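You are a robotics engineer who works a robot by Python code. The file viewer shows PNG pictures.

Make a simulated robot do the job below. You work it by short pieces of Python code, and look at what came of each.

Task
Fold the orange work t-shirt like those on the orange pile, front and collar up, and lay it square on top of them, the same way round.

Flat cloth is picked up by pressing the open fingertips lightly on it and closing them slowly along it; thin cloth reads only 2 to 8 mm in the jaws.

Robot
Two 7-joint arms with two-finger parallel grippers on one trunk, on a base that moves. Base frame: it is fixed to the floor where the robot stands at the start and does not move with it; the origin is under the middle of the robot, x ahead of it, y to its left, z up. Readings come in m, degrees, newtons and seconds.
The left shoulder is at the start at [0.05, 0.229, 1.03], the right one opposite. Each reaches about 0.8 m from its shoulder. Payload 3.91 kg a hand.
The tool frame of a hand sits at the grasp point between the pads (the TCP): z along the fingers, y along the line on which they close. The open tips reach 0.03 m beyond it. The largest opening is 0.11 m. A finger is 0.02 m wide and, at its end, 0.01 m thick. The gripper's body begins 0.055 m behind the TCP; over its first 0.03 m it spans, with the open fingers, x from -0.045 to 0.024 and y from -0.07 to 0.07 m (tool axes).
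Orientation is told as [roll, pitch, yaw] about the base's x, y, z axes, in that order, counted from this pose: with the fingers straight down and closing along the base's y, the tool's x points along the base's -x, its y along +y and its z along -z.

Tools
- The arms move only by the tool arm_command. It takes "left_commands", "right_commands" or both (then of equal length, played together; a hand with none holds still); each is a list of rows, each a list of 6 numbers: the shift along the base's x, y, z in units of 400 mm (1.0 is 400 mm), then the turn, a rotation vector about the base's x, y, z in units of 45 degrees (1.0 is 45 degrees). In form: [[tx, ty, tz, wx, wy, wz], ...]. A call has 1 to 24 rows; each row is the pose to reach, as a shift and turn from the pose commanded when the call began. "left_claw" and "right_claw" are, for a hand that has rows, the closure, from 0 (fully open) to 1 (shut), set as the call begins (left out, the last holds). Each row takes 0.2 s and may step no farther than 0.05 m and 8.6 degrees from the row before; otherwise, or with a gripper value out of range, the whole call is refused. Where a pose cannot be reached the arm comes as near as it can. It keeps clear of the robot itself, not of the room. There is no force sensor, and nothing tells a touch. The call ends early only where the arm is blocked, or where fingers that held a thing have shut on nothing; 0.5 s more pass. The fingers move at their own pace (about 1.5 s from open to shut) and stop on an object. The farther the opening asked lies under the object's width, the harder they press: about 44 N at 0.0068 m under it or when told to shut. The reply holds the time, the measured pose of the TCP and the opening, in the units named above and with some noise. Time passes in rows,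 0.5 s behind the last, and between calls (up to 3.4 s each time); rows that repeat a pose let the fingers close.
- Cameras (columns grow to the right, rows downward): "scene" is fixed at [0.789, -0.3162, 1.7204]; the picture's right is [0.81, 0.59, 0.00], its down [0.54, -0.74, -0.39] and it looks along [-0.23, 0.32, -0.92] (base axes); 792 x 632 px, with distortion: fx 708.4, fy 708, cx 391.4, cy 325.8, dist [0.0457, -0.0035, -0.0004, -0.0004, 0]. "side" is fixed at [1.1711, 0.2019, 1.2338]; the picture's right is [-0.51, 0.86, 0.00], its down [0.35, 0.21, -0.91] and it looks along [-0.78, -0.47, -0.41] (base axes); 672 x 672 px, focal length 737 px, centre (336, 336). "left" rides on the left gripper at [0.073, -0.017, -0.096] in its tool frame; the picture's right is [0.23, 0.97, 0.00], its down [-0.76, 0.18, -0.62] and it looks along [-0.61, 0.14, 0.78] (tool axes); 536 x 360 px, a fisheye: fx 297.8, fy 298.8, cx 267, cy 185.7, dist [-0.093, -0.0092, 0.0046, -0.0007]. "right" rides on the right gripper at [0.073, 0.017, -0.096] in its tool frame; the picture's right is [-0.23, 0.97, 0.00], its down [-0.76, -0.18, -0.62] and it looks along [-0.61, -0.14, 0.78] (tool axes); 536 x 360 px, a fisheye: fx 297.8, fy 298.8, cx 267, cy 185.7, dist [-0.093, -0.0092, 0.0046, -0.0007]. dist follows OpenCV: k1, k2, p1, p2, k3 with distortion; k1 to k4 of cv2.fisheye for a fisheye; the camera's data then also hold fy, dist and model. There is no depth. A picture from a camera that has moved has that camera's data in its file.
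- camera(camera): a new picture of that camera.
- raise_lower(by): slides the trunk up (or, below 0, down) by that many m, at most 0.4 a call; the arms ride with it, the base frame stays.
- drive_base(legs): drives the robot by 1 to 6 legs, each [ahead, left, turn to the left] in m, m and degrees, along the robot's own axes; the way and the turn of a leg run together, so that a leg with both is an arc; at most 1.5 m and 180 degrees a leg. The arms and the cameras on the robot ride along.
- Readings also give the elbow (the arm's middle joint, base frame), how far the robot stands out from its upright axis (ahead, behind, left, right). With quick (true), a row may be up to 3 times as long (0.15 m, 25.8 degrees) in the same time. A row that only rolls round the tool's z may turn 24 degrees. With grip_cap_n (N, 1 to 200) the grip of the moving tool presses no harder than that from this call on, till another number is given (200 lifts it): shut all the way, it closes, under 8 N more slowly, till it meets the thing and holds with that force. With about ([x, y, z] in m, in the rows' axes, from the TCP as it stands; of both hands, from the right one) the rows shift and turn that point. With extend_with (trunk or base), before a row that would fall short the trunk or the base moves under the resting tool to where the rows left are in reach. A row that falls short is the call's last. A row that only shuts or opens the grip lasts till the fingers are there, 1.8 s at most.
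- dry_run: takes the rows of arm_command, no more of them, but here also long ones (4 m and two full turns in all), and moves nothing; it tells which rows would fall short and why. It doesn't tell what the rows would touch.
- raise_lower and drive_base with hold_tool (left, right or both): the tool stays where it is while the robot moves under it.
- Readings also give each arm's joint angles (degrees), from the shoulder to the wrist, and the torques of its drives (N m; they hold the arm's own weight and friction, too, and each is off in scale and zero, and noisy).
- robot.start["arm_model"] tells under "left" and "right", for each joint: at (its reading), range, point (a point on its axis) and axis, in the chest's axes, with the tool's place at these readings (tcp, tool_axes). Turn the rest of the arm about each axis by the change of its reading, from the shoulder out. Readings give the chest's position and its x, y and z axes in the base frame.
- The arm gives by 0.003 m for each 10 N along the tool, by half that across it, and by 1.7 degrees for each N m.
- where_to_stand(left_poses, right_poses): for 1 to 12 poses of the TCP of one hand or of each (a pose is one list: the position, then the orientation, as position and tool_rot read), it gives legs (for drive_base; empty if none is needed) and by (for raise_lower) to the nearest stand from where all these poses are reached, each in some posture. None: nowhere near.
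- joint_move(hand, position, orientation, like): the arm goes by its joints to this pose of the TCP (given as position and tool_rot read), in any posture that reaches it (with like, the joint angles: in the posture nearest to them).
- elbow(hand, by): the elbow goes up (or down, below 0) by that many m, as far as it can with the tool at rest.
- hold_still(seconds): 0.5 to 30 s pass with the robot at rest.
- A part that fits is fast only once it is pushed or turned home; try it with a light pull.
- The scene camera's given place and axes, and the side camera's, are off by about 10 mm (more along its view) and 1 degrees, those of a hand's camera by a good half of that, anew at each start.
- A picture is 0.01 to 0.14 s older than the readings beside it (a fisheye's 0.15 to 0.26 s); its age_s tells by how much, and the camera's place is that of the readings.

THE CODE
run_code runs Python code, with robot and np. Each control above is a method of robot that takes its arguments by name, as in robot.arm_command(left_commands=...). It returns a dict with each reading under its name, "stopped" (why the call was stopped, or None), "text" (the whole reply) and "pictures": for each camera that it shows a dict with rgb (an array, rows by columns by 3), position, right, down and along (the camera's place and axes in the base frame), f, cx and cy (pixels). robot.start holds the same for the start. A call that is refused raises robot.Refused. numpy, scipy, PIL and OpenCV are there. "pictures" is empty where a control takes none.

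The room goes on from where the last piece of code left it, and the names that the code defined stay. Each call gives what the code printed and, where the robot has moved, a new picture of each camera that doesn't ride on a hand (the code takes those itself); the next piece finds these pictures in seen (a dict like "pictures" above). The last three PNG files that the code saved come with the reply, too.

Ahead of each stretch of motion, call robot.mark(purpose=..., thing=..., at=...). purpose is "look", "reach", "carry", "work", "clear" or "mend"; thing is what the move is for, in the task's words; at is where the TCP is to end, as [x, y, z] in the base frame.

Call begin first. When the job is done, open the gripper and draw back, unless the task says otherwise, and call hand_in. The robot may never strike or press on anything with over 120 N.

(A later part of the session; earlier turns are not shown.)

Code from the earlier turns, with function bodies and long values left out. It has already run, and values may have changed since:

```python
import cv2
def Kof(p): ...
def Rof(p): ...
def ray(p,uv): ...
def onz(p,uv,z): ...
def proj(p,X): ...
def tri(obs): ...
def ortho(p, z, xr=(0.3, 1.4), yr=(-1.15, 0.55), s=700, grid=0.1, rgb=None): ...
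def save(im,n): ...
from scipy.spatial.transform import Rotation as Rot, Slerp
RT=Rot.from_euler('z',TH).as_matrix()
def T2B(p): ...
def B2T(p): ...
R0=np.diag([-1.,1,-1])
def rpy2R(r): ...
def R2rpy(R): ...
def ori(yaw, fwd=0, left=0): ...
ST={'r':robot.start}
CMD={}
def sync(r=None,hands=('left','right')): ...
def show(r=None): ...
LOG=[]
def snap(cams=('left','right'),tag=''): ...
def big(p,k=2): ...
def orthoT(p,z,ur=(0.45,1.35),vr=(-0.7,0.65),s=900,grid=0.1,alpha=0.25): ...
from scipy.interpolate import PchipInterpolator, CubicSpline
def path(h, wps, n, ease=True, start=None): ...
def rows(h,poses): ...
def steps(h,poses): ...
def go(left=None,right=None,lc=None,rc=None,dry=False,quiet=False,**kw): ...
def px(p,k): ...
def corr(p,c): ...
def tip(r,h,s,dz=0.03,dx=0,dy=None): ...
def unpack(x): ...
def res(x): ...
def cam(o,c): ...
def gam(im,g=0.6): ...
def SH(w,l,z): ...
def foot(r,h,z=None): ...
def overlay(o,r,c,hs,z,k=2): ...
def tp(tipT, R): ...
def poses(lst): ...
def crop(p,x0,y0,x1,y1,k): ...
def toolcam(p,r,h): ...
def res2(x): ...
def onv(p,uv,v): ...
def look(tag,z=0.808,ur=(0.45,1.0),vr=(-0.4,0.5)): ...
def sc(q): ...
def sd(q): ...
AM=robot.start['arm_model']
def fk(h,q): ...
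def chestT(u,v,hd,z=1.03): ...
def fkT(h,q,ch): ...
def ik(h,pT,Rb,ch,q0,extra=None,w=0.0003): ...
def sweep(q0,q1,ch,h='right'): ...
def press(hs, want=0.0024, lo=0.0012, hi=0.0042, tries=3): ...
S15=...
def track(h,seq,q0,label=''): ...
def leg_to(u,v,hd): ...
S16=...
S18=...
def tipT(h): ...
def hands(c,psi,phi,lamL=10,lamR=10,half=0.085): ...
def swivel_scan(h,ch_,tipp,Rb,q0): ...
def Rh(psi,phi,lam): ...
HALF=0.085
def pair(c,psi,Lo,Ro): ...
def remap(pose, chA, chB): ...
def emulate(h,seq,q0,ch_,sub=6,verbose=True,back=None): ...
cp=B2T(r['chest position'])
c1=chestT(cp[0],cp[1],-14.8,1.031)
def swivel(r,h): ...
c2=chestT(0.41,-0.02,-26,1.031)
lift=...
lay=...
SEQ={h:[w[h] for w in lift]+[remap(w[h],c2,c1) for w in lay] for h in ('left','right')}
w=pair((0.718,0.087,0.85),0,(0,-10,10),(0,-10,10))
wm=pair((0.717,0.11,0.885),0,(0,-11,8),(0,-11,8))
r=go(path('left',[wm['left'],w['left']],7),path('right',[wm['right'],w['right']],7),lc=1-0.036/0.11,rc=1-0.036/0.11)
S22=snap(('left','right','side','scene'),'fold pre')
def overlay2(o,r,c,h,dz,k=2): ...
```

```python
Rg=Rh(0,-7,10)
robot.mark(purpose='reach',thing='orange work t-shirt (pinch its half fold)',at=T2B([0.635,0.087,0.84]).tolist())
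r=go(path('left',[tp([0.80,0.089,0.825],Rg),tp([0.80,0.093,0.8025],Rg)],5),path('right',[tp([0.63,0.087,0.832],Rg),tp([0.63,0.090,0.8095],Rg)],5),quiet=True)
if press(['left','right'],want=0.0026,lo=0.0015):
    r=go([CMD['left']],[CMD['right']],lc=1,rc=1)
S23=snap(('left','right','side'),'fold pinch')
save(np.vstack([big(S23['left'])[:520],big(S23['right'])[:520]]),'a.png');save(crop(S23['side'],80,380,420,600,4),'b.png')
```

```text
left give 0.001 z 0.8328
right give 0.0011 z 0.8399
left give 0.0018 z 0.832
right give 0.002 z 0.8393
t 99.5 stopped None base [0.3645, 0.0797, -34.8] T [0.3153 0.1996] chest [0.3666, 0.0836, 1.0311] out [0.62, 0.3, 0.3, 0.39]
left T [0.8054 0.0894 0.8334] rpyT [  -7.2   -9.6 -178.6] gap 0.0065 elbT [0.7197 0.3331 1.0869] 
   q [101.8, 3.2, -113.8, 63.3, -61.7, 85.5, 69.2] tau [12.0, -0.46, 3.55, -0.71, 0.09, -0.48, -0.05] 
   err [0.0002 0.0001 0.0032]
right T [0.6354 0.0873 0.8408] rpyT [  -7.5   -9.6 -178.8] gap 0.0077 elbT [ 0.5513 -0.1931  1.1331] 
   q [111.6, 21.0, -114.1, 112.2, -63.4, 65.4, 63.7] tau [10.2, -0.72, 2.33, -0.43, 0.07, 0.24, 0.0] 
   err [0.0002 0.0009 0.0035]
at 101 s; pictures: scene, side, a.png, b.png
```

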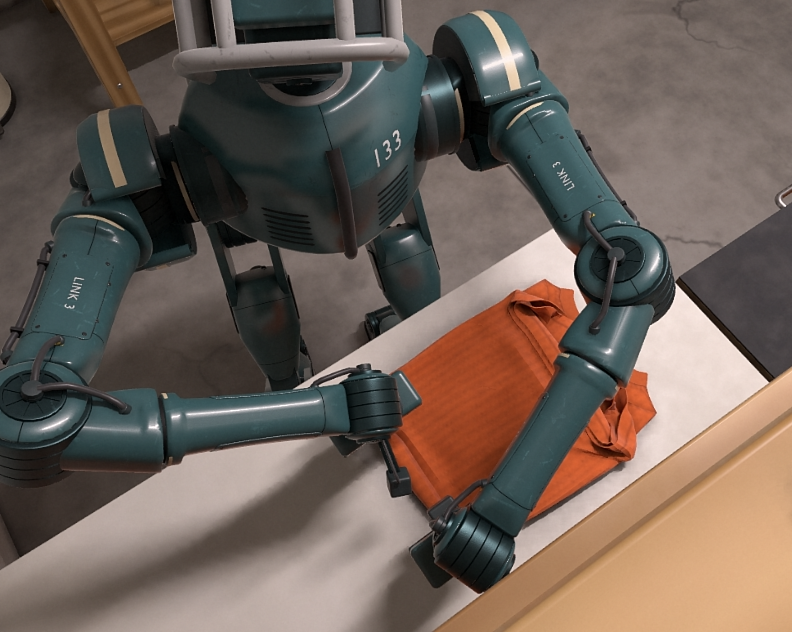

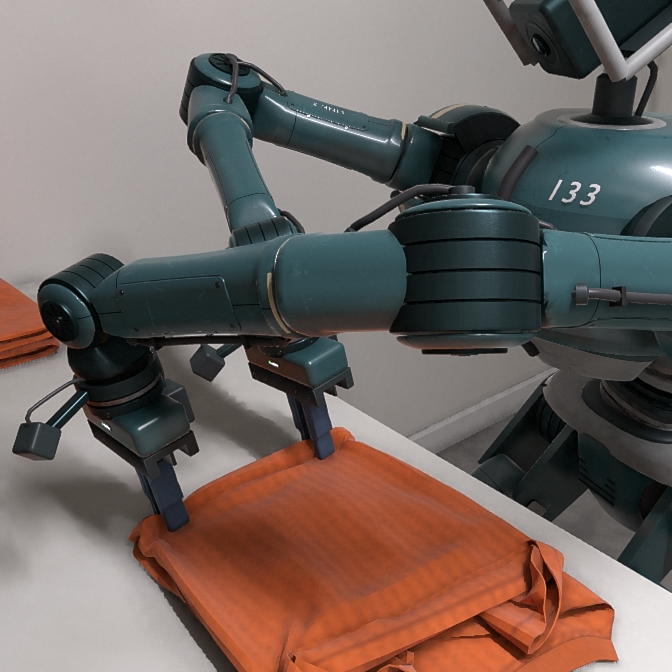

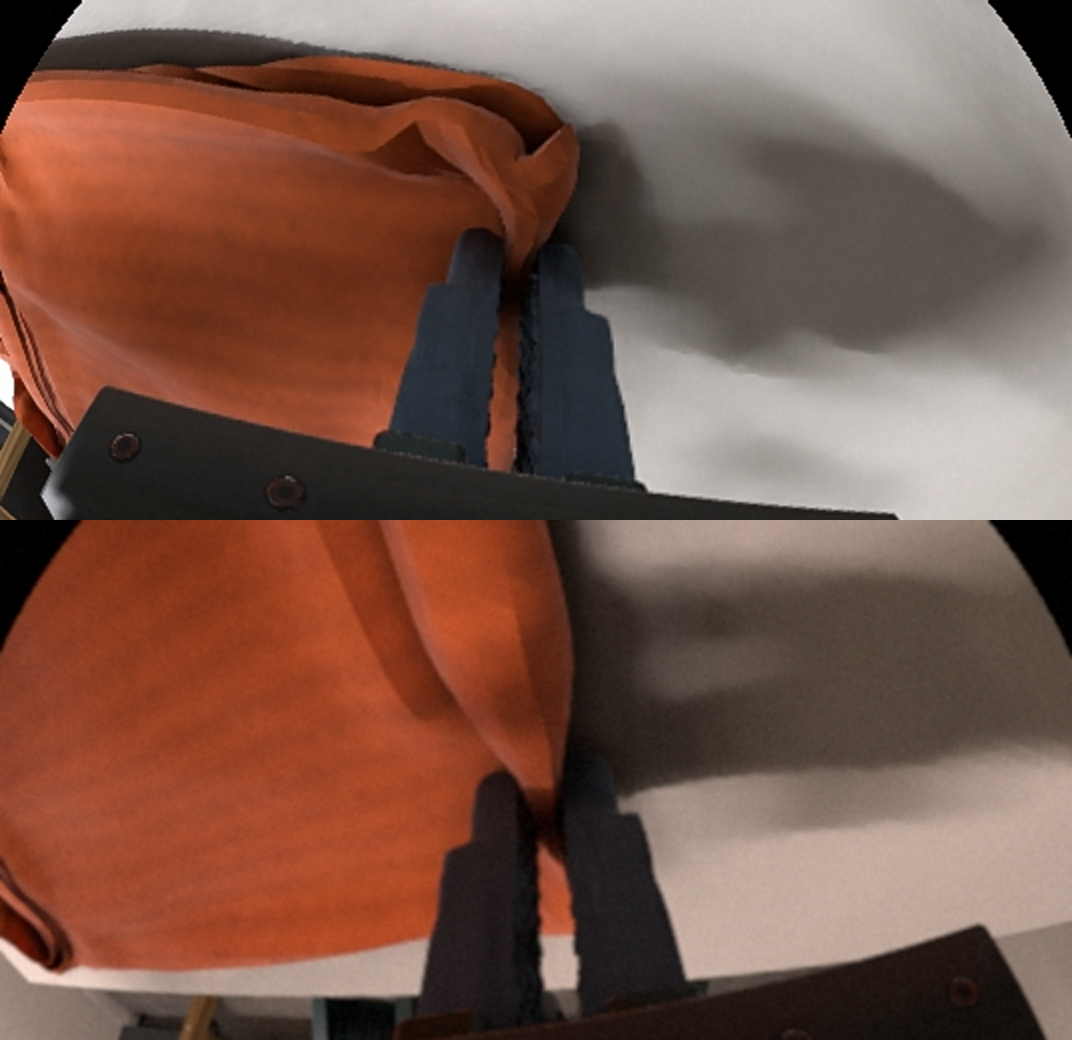

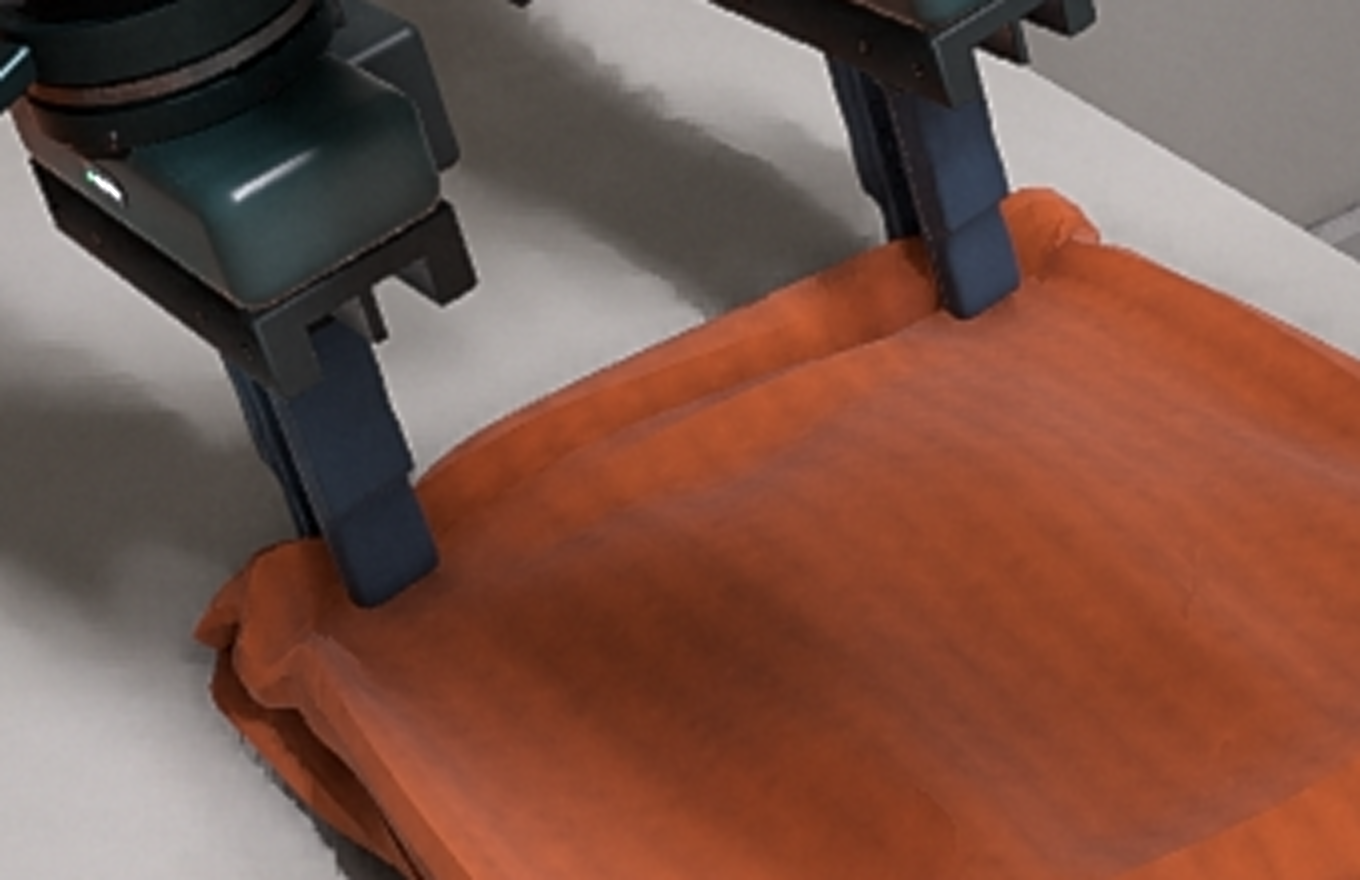

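```python
DZR=0.004
def posepair(x):
    w=pair(x[:3],x[3],x[4:7],x[7:10]); return w['left'],(w['right'][0]+[0,0,DZR],w['right'][1])
def ppath(W,n,ease=0.4,t0=0,t1=None):
    W=np.array(W,float); f=PchipInterpolator(np.arange(len(W)),W); t1=len(W)-1 if t1 is None else t1
    tt=np.linspace(t0,t1,120); PP=[posepair(f(t)) for t in tt]; c=[0]
    for a,b in zip(PP,PP[1:]):
        c.append(c[-1]+max(max(np.linalg.norm(a[k][0]-b[k][0])/0.05,np.degrees(Rot.from_matrix(a[k][1]@b[k][1].T).magnitude())/8.6) for k in (0,1))+1e-6)
    s=np.arange(1,n+1)/n; s=(1-ease)*s+ease*(0.5-0.5*np.cos(np.pi*s))
    PP=[posepair(f(t)) for t in np.interp(s*c[-1],c,tt)]
    return poses([p[0] for p in PP]),poses([p[1] for p in PP])
WL=[[0.715,0.0915,0.804,0, 0,-7,10, 0,-7,10],
    [0.714,0.078,0.90,3, 0,30,10, 5,0,10],
    [0.71,0.04,0.99,15, 3,72,10, 25,10,10],
    [0.715,-0.01,1.08,38, 18,105,12, 55,25,10],
    [0.735,-0.07,1.16,70, 62,110,22, 85,45,10],
    [0.776,-0.127,1.22,101, 101,103,32, 101,62,10]]
L,R=ppath(WL,18,t1=3,ease=0.3)
t=go(L,R,dry=True)
if 'every row' in t:
    robot.mark(purpose='carry',thing='folded orange work t-shirt (to the orange pile)',at=T2B([0.73,-0.565,0.89]).tolist())
    r=go(L,R)
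    S24=snap(('left','right','side','scene'),'lift1')
    save(np.vstack([big(S24['left'])[:520],big(S24['right'])[:520]]),'a.png')
```

```text
left max step (np.float64(0.017061609735670325), np.float64(7.658262382950509))
right max step (np.float64(0.020493186910486856), np.float64(5.684156444414224))
every row is in reach
t 105.6 stopped None base [0.3646, 0.0797, -34.8] T [0.3154 0.1996] chest [0.3675, 0.083, 1.031] out [0.54, 0.3, 0.49, 0.45]
left T [0.78   0.0711 1.0719] rpyT [ 104.5    3.1 -173.6] gap 0.0055 elbT [0.6949 0.5349 0.9429] 
   q [67.0, 40.7, -63.2, 112.2, -40.1, 4.4, 25.6] tau [12.73, 1.66, 6.87, 1.32, 0.16, -0.98, -0.01] 
   err [ 0.0009 -0.0001 -0.0005]
right T [ 0.6409 -0.0508  1.1111] rpyT [  25.2   -9.1 -129. ] gap 0.0065 elbT [ 0.4215 -0.2225  1.2469] 
   q [144.5, 33.7, -103.2, 109.4, -67.0, 104.1, 0.1] tau [10.75, -0.77, 4.11, -3.46, -0.35, 0.48, -0.13] 
   err [0.0001 0.0001 0.0003]
at 108 s; pictures: scene, side, a.png
```

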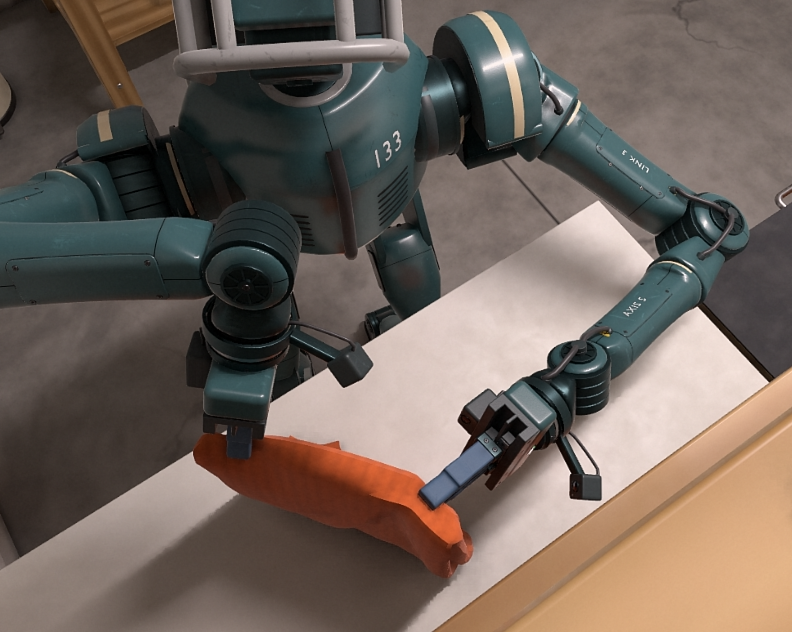

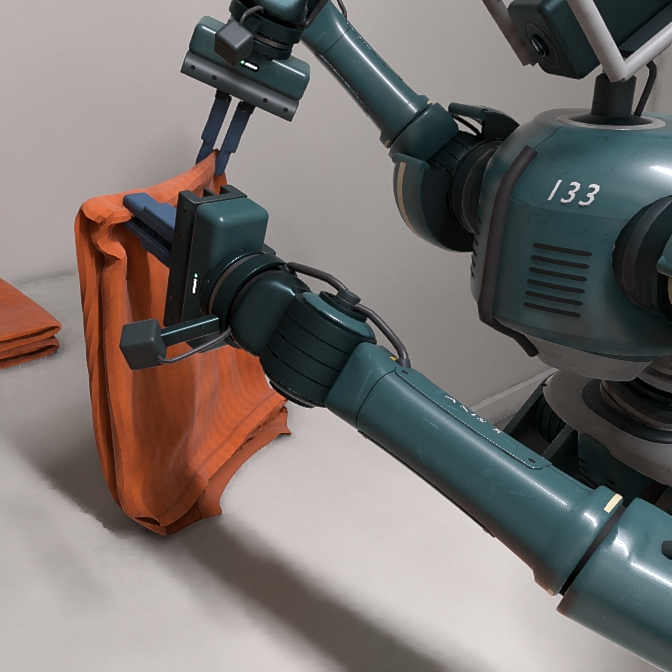

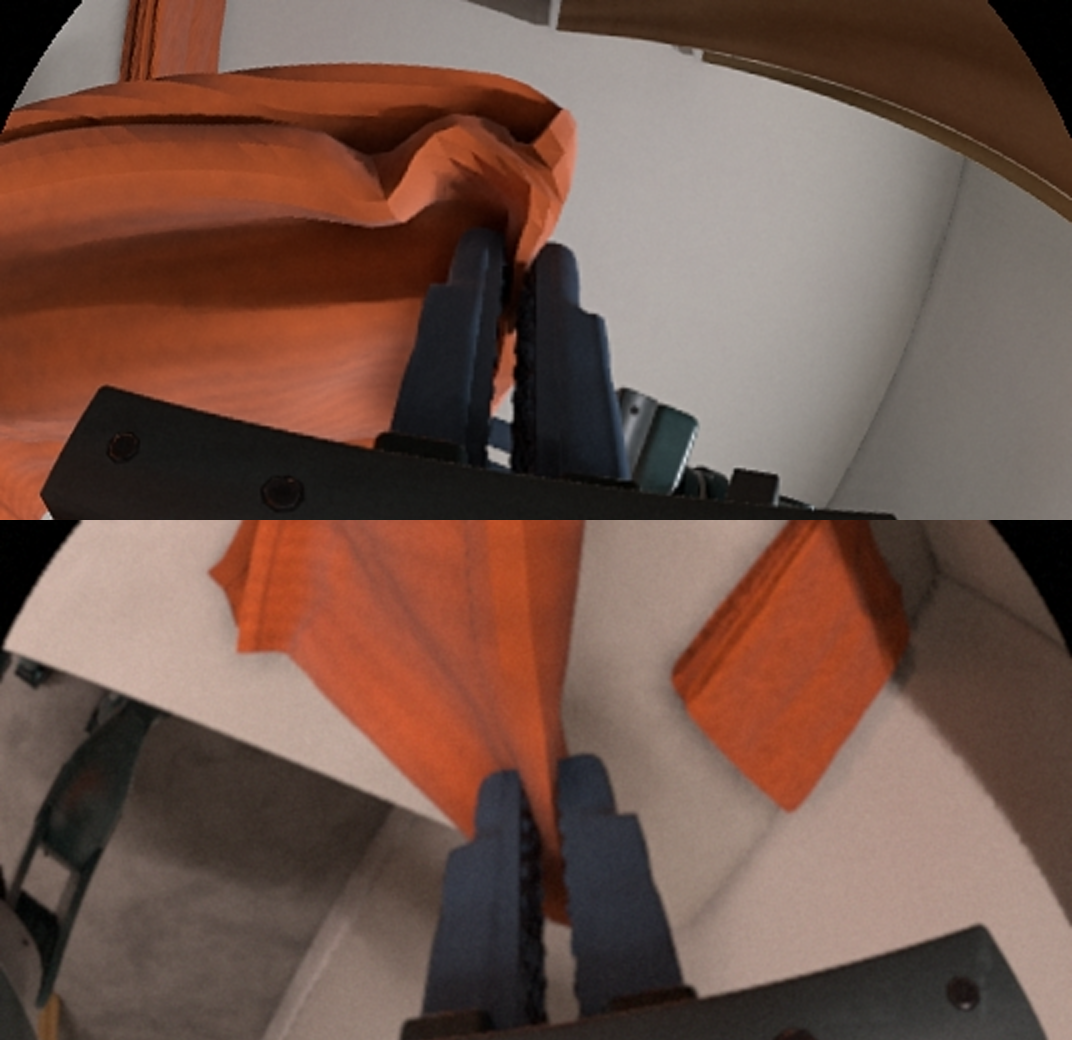

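```python
pl=cam(S24,'left'); ps=cam(S24,'scene')
# plane through scene camera and the cabinet's lower front edge
d=ray(ps,[(437,631),(791,368)]); nrm=np.cross(d[0],d[1]); o=np.array(ps['position'])
for q in [(705,62),(800,90),(900,130),(1000,180),(1068,221),(705,52),(900,115),(1068,205),(560,29),(680,42)]:
    dd=ray(pl,[px(q,2)])[0]; oo=np.array(pl['position']); tt=((o-oo)@nrm)/(dd@nrm); print(q,B2T(oo+dd*tt))
save(gam(crop(S24['left'],220,0,536,130,4),0.7),'a.png')
L,R=ppath(WL,16,t0=3,ease=0.3)
t=go(L,R,dry=True)
if 'every row' in t:
    r=go(L,R); print(r['text'].split('right_elbow')[1])
    S25=snap(('left','right','side','scene'),'lift2')
    save(np.vstack([big(S25['left'])[:520],big(S25['right'])[:520]]),'b.png')
```

```text
(705, 62) [ 0.8513 -0.8319  1.6488]
(800, 90) [ 0.8526 -0.5019  1.6191]
(900, 130) [ 0.8533 -0.2808  1.6034]
(1000, 180) [ 0.856  -0.0827  1.534 ]
(1068, 221) [0.8587 0.0305 1.4624]
(705, 52) [ 0.8604 -0.4392  1.4079]
(900, 115) [ 0.861  -0.119   1.3976]
(1068, 205) [0.8628 0.0643 1.3532]
(560, 29) [ 0.8587 -1.1285  1.4442]
(680, 42) [ 0.8627 -0.3934  1.3476]
left max step (np.float64(0.014243314537744599), np.float64(5.014273278509298))
right max step (np.float64(0.018616463131136386), np.float64(4.522332529282127))
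every row is in reach
t 115.9 stopped None base [0.3645, 0.0797, -34.8] T [0.3153 0.1996] chest [0.3673, 0.0833, 1.0306] out [0.58, 0.3, 0.3, 0.54]
left T [ 0.7327 -0.0332  1.2128] rpyT [ 101.2    6.7 -110.5] gap 0.0055 elbT [0.6862 0.3082 1.1589] 
   q [114.2, -2.5, -82.8, 99.2, 13.4, -96.2, -9.8] tau [11.28, 3.66, 6.05, -2.17, -1.17, -0.1, -0.12] 
   err [ 0.0003 -0.0005 -0.0015]
right T [ 0.7656 -0.2103  1.2378] rpyT [ 62.2  -4.7 -87.8] gap 0.0065 elbT [ 0.3682 -0.3074  1.1581] 
   q [134.7, 57.8, -93.6, 92.3, -88.7, 65.4, -70.0] tau [11.62, -3.95, 5.55, -2.31, -0.61, -0.81, 0.04] 
   err [-0.     -0.     -0.0001]
: [0.2409, -0.4148, 1.1581]
left joints allow a turn about the tool's z of: [160.0, -230.0]
right joints allow a turn about the tool's z of: [240.0, -100.0]
trunk travel left (down, up): [-0.251, 0.252]
robot x, y, heading: [0.3645, 0.0797, -34.8]
stands out: [0.58, 0.3, 0.3, 0.54]
chest position: [0.3673, 0.0833, 1.0306]
chest axes: [[0.821, -0.5709, -0.0001], [0.5709, 0.821, -0.0002], [0.0002, 0.0001, 1.0]]
at 117 s; pictures: scene, side, a.png, b.png
```

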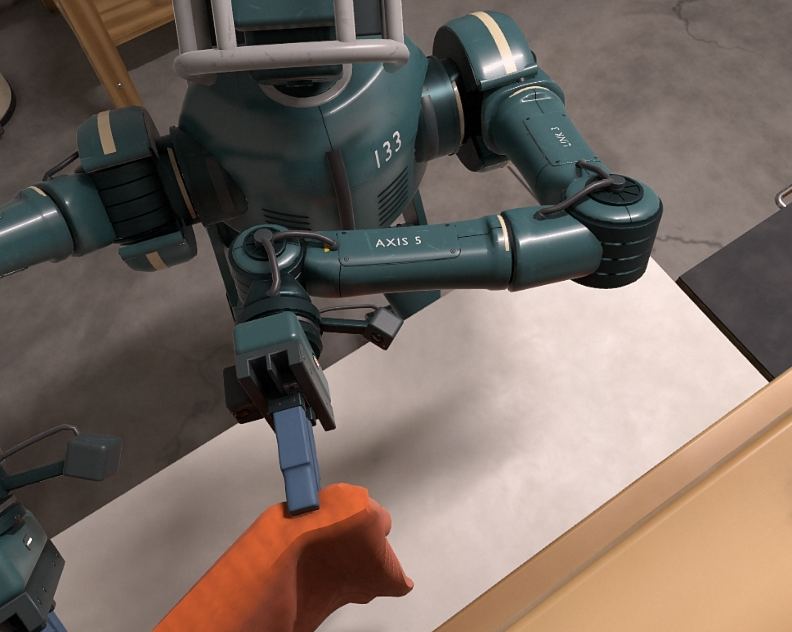

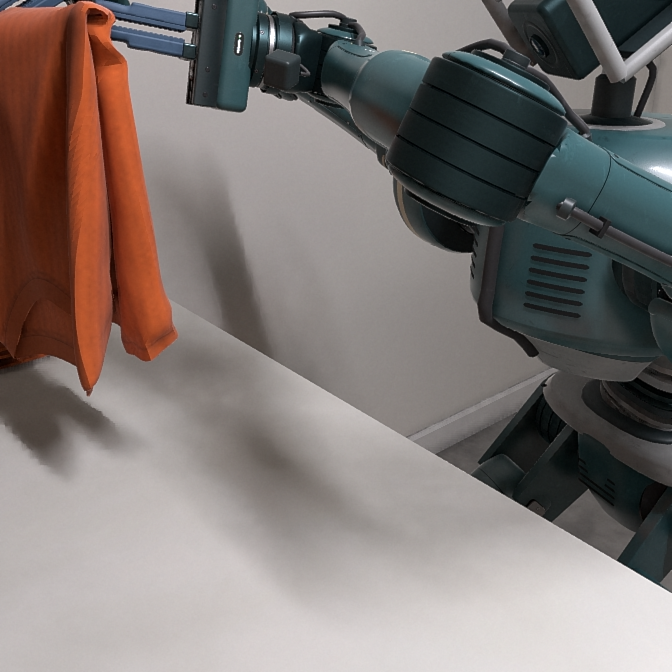

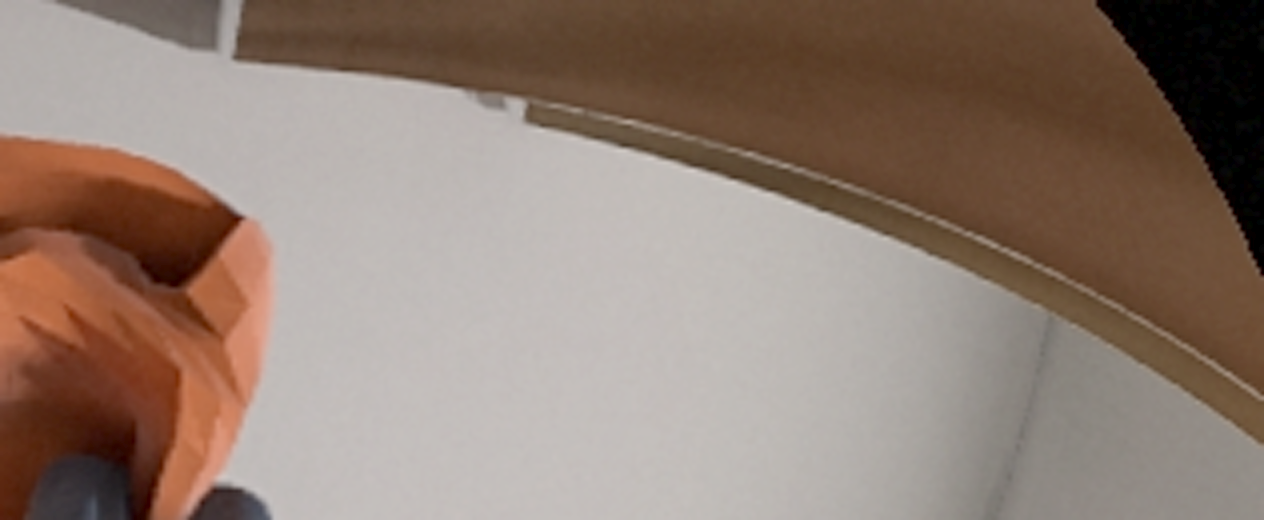

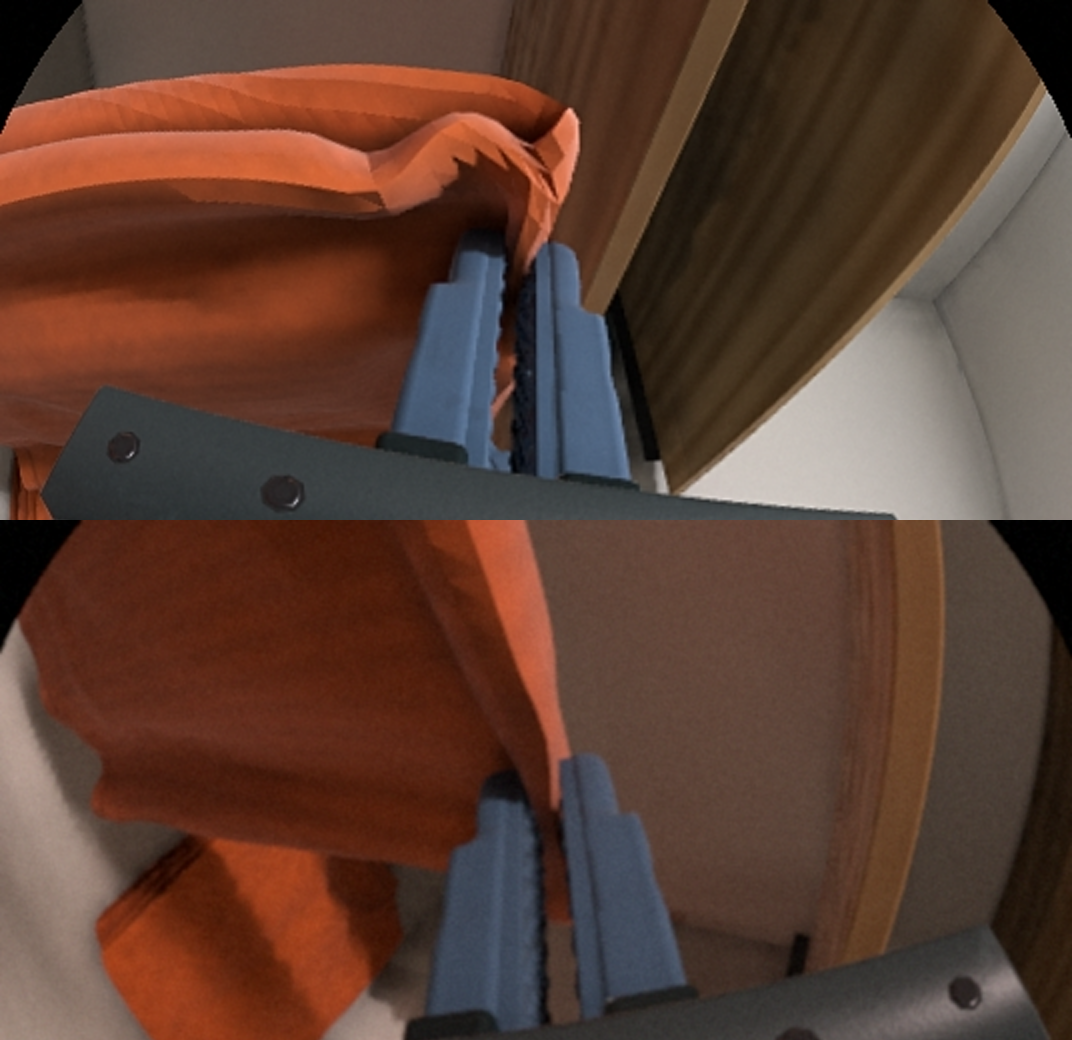

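```python
def edge_fit(obs):
    A=[];b=[]
    for p,qs in obs:
        o=B2T(p['position'])
        for d in B2T(ray(p,[px(q,2) for q in qs])):
            n=np.array([-d[2],d[0]]); n/=np.linalg.norm(n); A.append(n); b.append(n@o[[0,2]])
    x=np.linalg.lstsq(np.array(A),np.array(b),rcond=None)[0]; return x,(np.array(A)@x-b).round(4)
l24,l25,r25=cam(S24,'left'),cam(S25,'left'),cam(S25,'right')
print('lower shelf front bottom',edge_fit([(l24,[(560,29),(680,42),(900,115),(1068,205)]),(l25,[(708,0),(648,150),(585,308)]),(r25,[(893,0),(890,200),(847,438)])]))
print('corner',B2T(tri([(l24,px((560,29),2)),(l25,px((584,313),2))])[0]),'upper corner',B2T(tri([(l24,px((705,62),2)),(l25,px((672,495),2))])[0]))
def onu(p,uv,u):
    d=B2T(ray(p,uv)); o=B2T(p['position']); return o+d*((u-o[0])/d[:,0])[:,None]
print('bracket on back wall',onu(r25,[px((802,417),2),px((797,452),2)],1.22))
print('back edge',onu(r25,[px(q,2) for q in [(845,0),(835,250),(810,420)]],1.23),onu(l25,[px((510,20),2)],1.23))
print('collar tip',tri([(cam(S25,'side'),(88,396)),(cam(S25,'scene'),(410,590))]), B2T(tri([(cam(S25,'side'),(88,396)),(cam(S25,'scene'),(410,590))])[0]))
save(gam(crop(S25['right'],330,130,536,260,6),0.7),'a.png');save(gam(crop(S24['left'],200,0,400,60,6),0.7),'b.png');save(crop(S25['side'],0,200,220,420,4),'c.png')
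```

```text
lower shelf front bottom (array([0.8585, 1.3008]), array([-0.0058,  0.0011, -0.0026,  0.0008,  0.0062,  0.0063,  0.0054, -0.0055, -0.0043, -0.0058]))
corner [ 0.8409 -0.1923  1.2207] upper corner [ 0.8496 -0.6115  1.516 ]
bracket on back wall [[ 1.22   -0.6186  1.2915]
 [ 1.22   -0.6774  1.2953]]
back edge [[ 1.23   -0.1437  1.3072]
 [ 1.23   -0.4025  1.2987]
 [ 1.23   -0.6296  1.3026]] [[ 1.23   -0.2045  1.2899]]
collar tip (array([ 0.7814, -0.2814,  0.9074]), [0.0004, 0.0004]) [0.8305 0.0028 0.9074]
at 117 s; pictures: a.png, b.png, c.png
```

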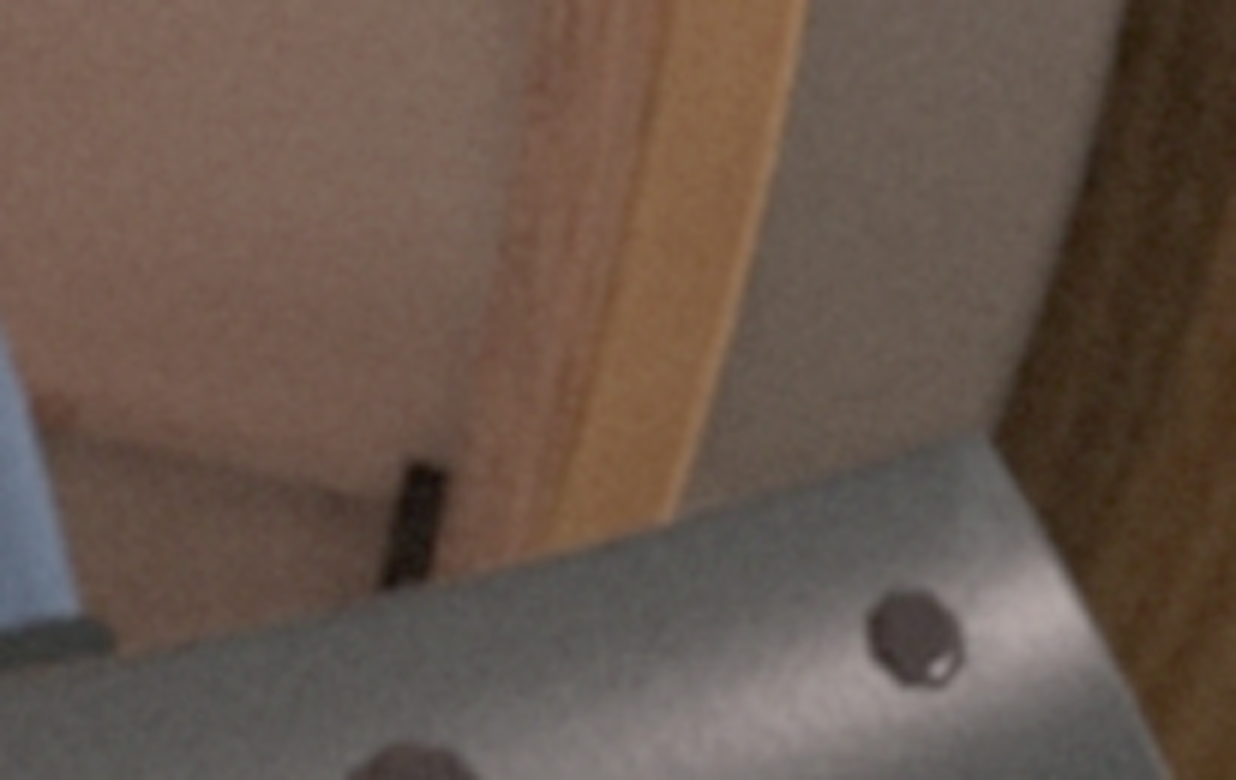

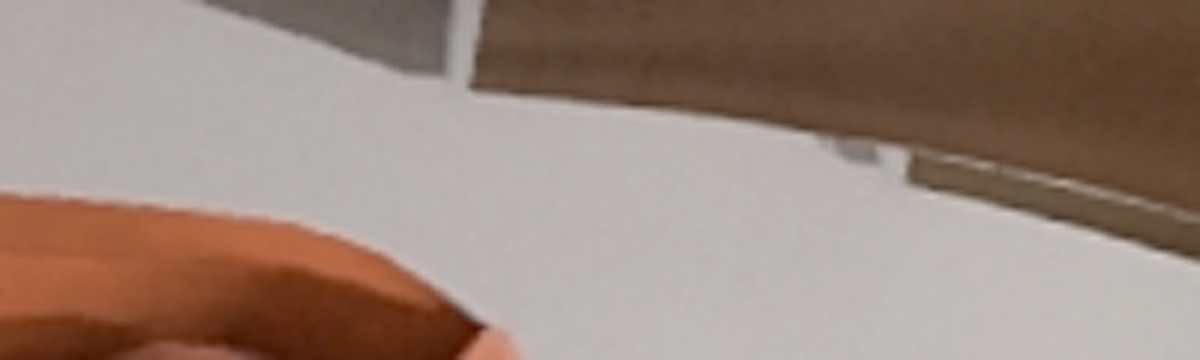

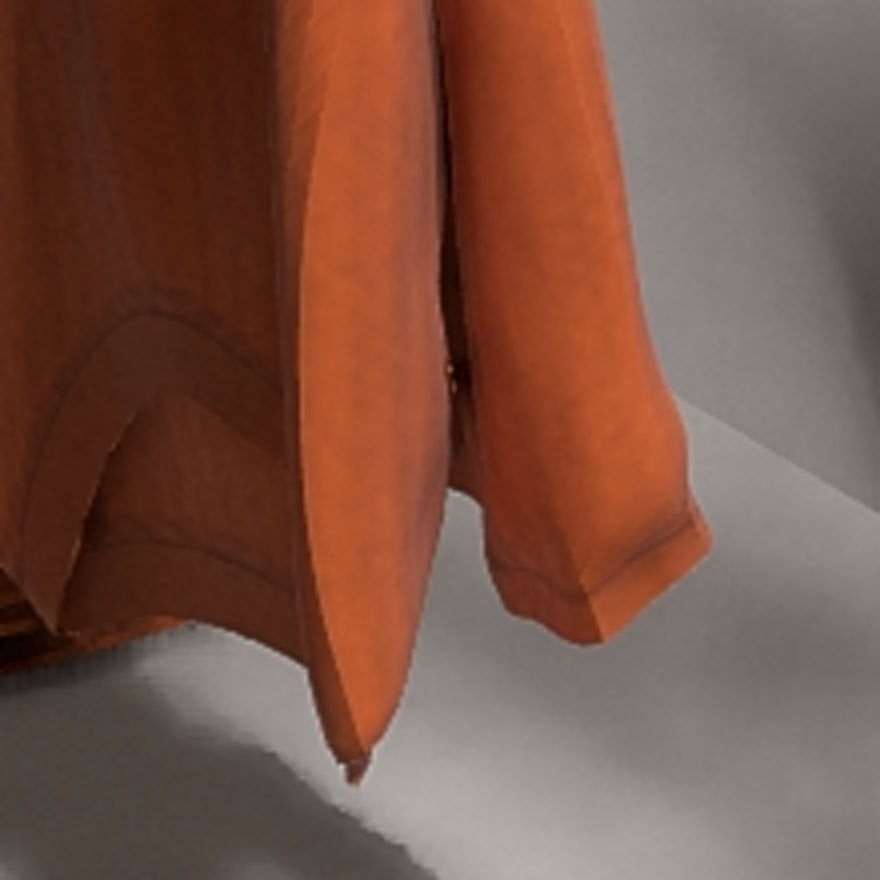

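```python
r=ST['r']; cp=B2T(r['chest position']); c1=chestT(cp[0],cp[1],-14.8,1.031); c2=chestT(0.43,-0.02,-26,1.031)
WY=[[0.88,-0.465,1.212,90, 90,100,32, 90,82,13],
    [0.98,-0.478,1.203,90, 90,98,32, 90,94,17],
    [1.10,-0.48,1.198,90, 90,97,32, 90,96,20],
    [1.062,-0.48,1.14,90, 90,90,31, 90,88,19],
    [0.99,-0.48,1.07,90, 90,78,28, 90,75,18],
    [0.90,-0.48,0.985,90, 90,62,25, 90,58,18],
    [0.82,-0.48,0.915,90, 90,46,22, 90,43,17],
    [0.765,-0.48,0.872,90, 90,35,20, 90,33,16],
    [0.735,-0.48,0.86,90, 90,32,20, 90,30,16]]
SEQ={'left':[remap(posepair(np.array(w))[0],c2,c1) for w in WY],'right':[remap(posepair(np.array(w))[1],c2,c1) for w in WY]}
for h in SEQ: emulate(h,SEQ[h],r[h+'_joint angles'],c1,back=[c2]*len(WY))
q=np.array(r['right_joint angles']); p,Rt,P_=fkT('right',q,c1)
for dz in (0.07,0.11):
    q2,e,P2=ik('right',p,RT@Rt,c1,q,extra=lambda P_,q_,z=P_[3][2]+dz:[(P_[3][2]-z)*20]); print('raised',dz,q2.round(0),remap((P2[3],np.eye(3)),c1,c2)[0])
    emulate('right',SEQ['right'],q2,c1,back=[c2]*len(WY))
for h in ('left','right'): print(h,'after drive',remap((tipT(h),np.eye(3)),c1,c2)[0],remap((B2T(r[h+'_elbow']),np.eye(3)),c1,c2)[0])
t=go(poses(SEQ['left']),poses(SEQ['right']),dry=True)
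```

```text
left 0 [111.  -2. -84.  88.  13. -85. -10.] err 0.0 elb [0.819 0.008 1.144] wr [ 0.696 -0.263  1.18 ]
left 1 [107.   0. -86.  73.  12. -68. -11.] err 0.0 elb [0.833 0.017 1.125] wr [ 0.795 -0.276  1.177]
left 2 [105.  -3. -87.  47.  13. -44. -15.] err 0.0 elb [0.828 0.002 1.11 ] wr [ 0.915 -0.278  1.175]
left 3 [101.   0. -86.  61.  14. -57. -10.] err 0.0 elb [0.84  0.013 1.092] wr [ 0.873 -0.282  1.14 ]
left 4 [ 97.  -2. -85.  73.  19. -74.  -5.] err 0.0 elb [0.838 0.004 1.072] wr [ 0.8   -0.292  1.11 ]
left 5 [ 91.  -7. -82.  81.  25. -89.   4.] err 0.0 elb [ 0.824 -0.022  1.039] wr [ 0.724 -0.302  1.079]
left 6 [ 84. -13. -79.  82.  32. -97.  12.] err 0.0 elb [ 0.802 -0.046  1.003] wr [ 0.673 -0.313  1.057]
left 7 [  78.  -17.  -78.   81.   36. -100.   17.] err 0.0 elb [ 0.783 -0.06   0.976] wr [ 0.646 -0.32   1.041]
left 8 [  76.  -19.  -78.   82.   36. -101.   20.] err 0.0 elb [ 0.773 -0.067  0.967] wr [ 0.625 -0.32   1.035]
right 0 [ 124.   59.  -95.   95. -113.   39.  -52.] err 0.0 elb [ 0.394 -0.542  1.128] wr [ 0.668 -0.501  1.246]
right 1 [ 108.   45.  -88.   79. -147.   29.  -26.] err 0.0 elb [ 0.484 -0.529  1.104] wr [ 0.77  -0.499  1.192]
right 2 [ 105.   17.  -90.   36. -146.   16.  -29.] err 0.0 elb [ 0.607 -0.439  1.107] wr [ 0.894 -0.49   1.18 ]
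right 3 [ 104.   30.  -92.   58. -145.   25.  -30.] err 0.0 elb [ 0.559 -0.489  1.096] wr [ 0.854 -0.493  1.151]
right 4 [ 107.   44.  -99.   80. -134.   34.  -37.] err 0.0 elb [ 0.49  -0.528  1.097] wr [ 0.788 -0.497  1.128]
right 5 [ 110.   56. -105.   97. -122.   45.  -48.] err 0.0 elb [ 0.426 -0.548  1.092] wr [ 0.723 -0.497  1.1  ]
right 6 [ 112.   65. -109.  107. -114.   54.  -58.] err 0.0 elb [ 0.381 -0.555  1.08 ] wr [ 0.676 -0.501  1.073]
right 7 [ 112.   70. -112.  111. -110.   60.  -64.] err 0.0 elb [ 0.354 -0.555  1.07 ] wr [ 0.65  -0.504  1.053]
right 8 [ 113.   74. -113.  115. -110.   63.  -66.] err 0.0 elb [ 0.333 -0.554  1.063] wr [ 0.629 -0.504  1.047]
raised 0.07 [ 163.   50. -135.   92.  -68.   47.  -75.] [ 0.3411 -0.4855  1.2282]
right 0 [ 154.   50. -139.   95. -107.   20.  -38.] err 0.0 elb [ 0.369 -0.501  1.211] wr [ 0.668 -0.501  1.246]
right 1 [ 123.   43. -112.   79. -153.   24.   -5.] err 0.0 elb [ 0.472 -0.516  1.153] wr [ 0.77  -0.499  1.192]
right 2 [ 111.   15. -113.   36. -148.   12.   -5.] err 0.0 elb [ 0.603 -0.431  1.135] wr [ 0.894 -0.49   1.18 ]
right 3 [ 115.   27. -116.   58. -148.   19.   -6.] err 0.0 elb [ 0.554 -0.476  1.142] wr [ 0.854 -0.493  1.151]
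right 4 [ 125.   38. -128.   80. -136.   23.  -15.] err 0.0 elb [ 0.49  -0.503  1.165] wr [ 0.788 -0.497  1.128]
right 5 [ 136.   45. -143.   97. -119.   28.  -31.] err 0.0 elb [ 0.434 -0.512  1.184] wr [ 0.723 -0.497  1.1  ]
right 6 [ 139.   54. -146.  107. -108.   38.  -49.] err 0.0 elb [ 0.391 -0.529  1.163] wr [ 0.676 -0.501  1.073]
right 7 [ 138.   61. -146.  111. -104.   47.  -58.] err 0.0 elb [ 0.364 -0.539  1.139] wr [ 0.65  -0.504  1.053]
right 8 [ 139.   67. -146.  115. -105.   52.  -61.] err 0.0 elb [ 0.34  -0.543  1.121] wr [ 0.629 -0.504  1.047]
raised 0.11 [ 169.   45. -146.   92.  -59.   41.  -79.] [ 0.3358 -0.4634  1.2512]
right 0 [ 156.   49. -142.   95. -107.   18.  -36.] err 0.0 elb [ 0.368 -0.495  1.219] wr [ 0.668 -0.501  1.246]
right 1 [ 123.   43. -113.   79. -154.   24.   -4.] err 0.0 elb [ 0.472 -0.515  1.156] wr [ 0.77  -0.499  1.192]
right 2 [ 112.   15. -114.   36. -149.   12.   -4.] err 0.0 elb [ 0.603 -0.43   1.136] wr [ 0.894 -0.49   1.18 ]
right 3 [ 115.   27. -117.   58. -148.   19.   -5.] err 0.0 elb [ 0.554 -0.475  1.144] wr [ 0.854 -0.493  1.151]
right 4 [ 126.   38. -130.   80. -136.   23.  -14.] err 0.0 elb [ 0.49  -0.501  1.169] wr [ 0.788 -0.497  1.128]
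right 5 [ 137.   44. -146.   97. -119.   26.  -29.] err 0.0 elb [ 0.436 -0.507  1.191] wr [ 0.723 -0.497  1.1  ]
right 6 [ 139.   54. -146.  107. -108.   38.  -49.] err 0.0 elb [ 0.391 -0.529  1.163] wr [ 0.676 -0.501  1.073]
right 7 [ 138.   61. -146.  111. -104.   47.  -58.] err 0.0 elb [ 0.364 -0.539  1.139] wr [ 0.65  -0.504  1.053]
right 8 [ 139.   67. -146.  115. -105.   52.  -61.] err 0.0 elb [ 0.34  -0.543  1.121] wr [ 0.629 -0.504  1.047]
left after drive [ 0.8166 -0.3488  1.22  ] [0.8127 0.0105 1.1589]
right after drive [ 0.816  -0.5188  1.224 ] [ 0.3813 -0.5316  1.1581]
left max step (np.float64(0.12004534554231071), np.float64(16.277021675858485))
right max step (np.float64(0.12073047596331313), np.float64(20.19408168817376))
every row is in reach
at 117 s; pictures: scene, side
```

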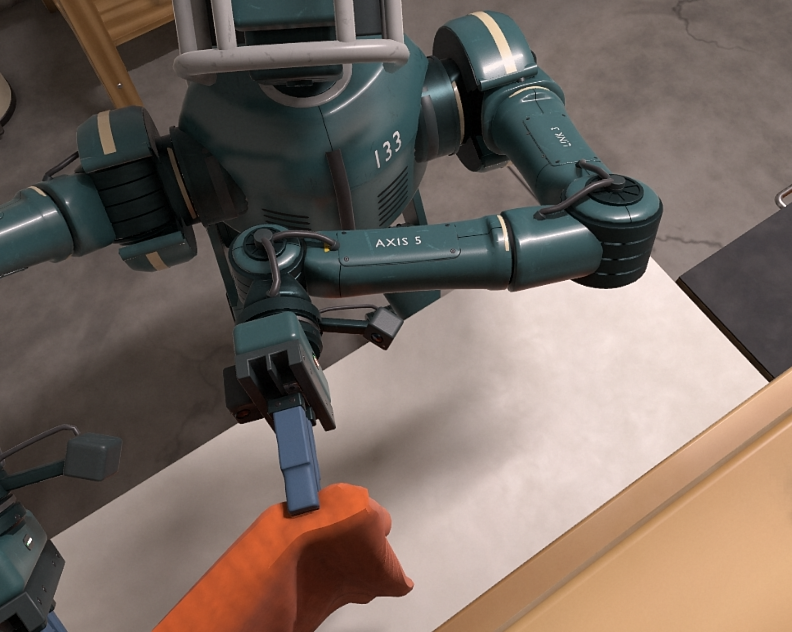

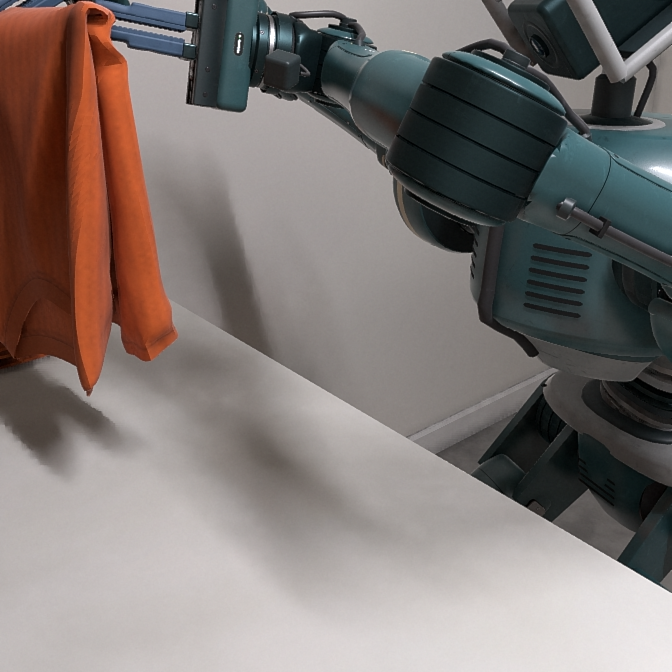

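```python
robot.mark(purpose='carry',thing='folded orange work t-shirt (to the orange pile)',at=T2B([0.72,-0.56,0.89]).tolist())
lg=leg_to(0.433,-0.01,-26);print(lg)
r=robot.drive_base(legs=[lg]);ST['r']=r;sync();show();print(r['stopped'],tipT('left'),tipT('right'))
S26=snap(('left','right','side','scene'),'at pile')
save(np.vstack([big(S26['left']),big(S26['right'])]),'a.png')
```

```text
[0.1836955932252462, -0.15562308489361568, -11.200000000000003]
t 122.9 stopped stopped in leg 1: the robot was blocked (the scanner: something stands in the base's way); the commanded pose is now the measured one base [0.3926, -0.0248, -39.7] T [0.3774 0.111 ] chest [0.3907, -0.0244, 1.0306] out [0.58, 0.3, 0.3, 0.54]
left T [ 0.7694 -0.1621  1.2137] rpyT [ 101.3    6.7 -115.6] gap 0.0055 elbT [0.753  0.1825 1.1592] 
   q [114.2, -2.5, -82.8, 99.1, 13.3, -96.0, -9.8] tau [11.73, 3.07, 6.05, -1.8, -1.08, -0.14, -0.11] 
   err [0. 0. 0.]
right T [ 0.786  -0.3408  1.2375] rpyT [ 62.3  -4.8 -93. ] gap 0.0065 elbT [ 0.3804 -0.4018  1.158 ] 
   q [134.7, 57.8, -93.6, 92.5, -88.9, 65.4, -69.8] tau [11.4, -5.04, 5.44, -2.44, -0.48, -0.75, 0.03] 
   err [0. 0. 0.]
stopped in leg 1: the robot was blocked (the scanner: something stands in the base's way); the commanded pose is now the measured one [ 0.7957 -0.1754  1.2195] [ 0.8124 -0.3434  1.2236]
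at 124 s; pictures: scene, side, a.png
```

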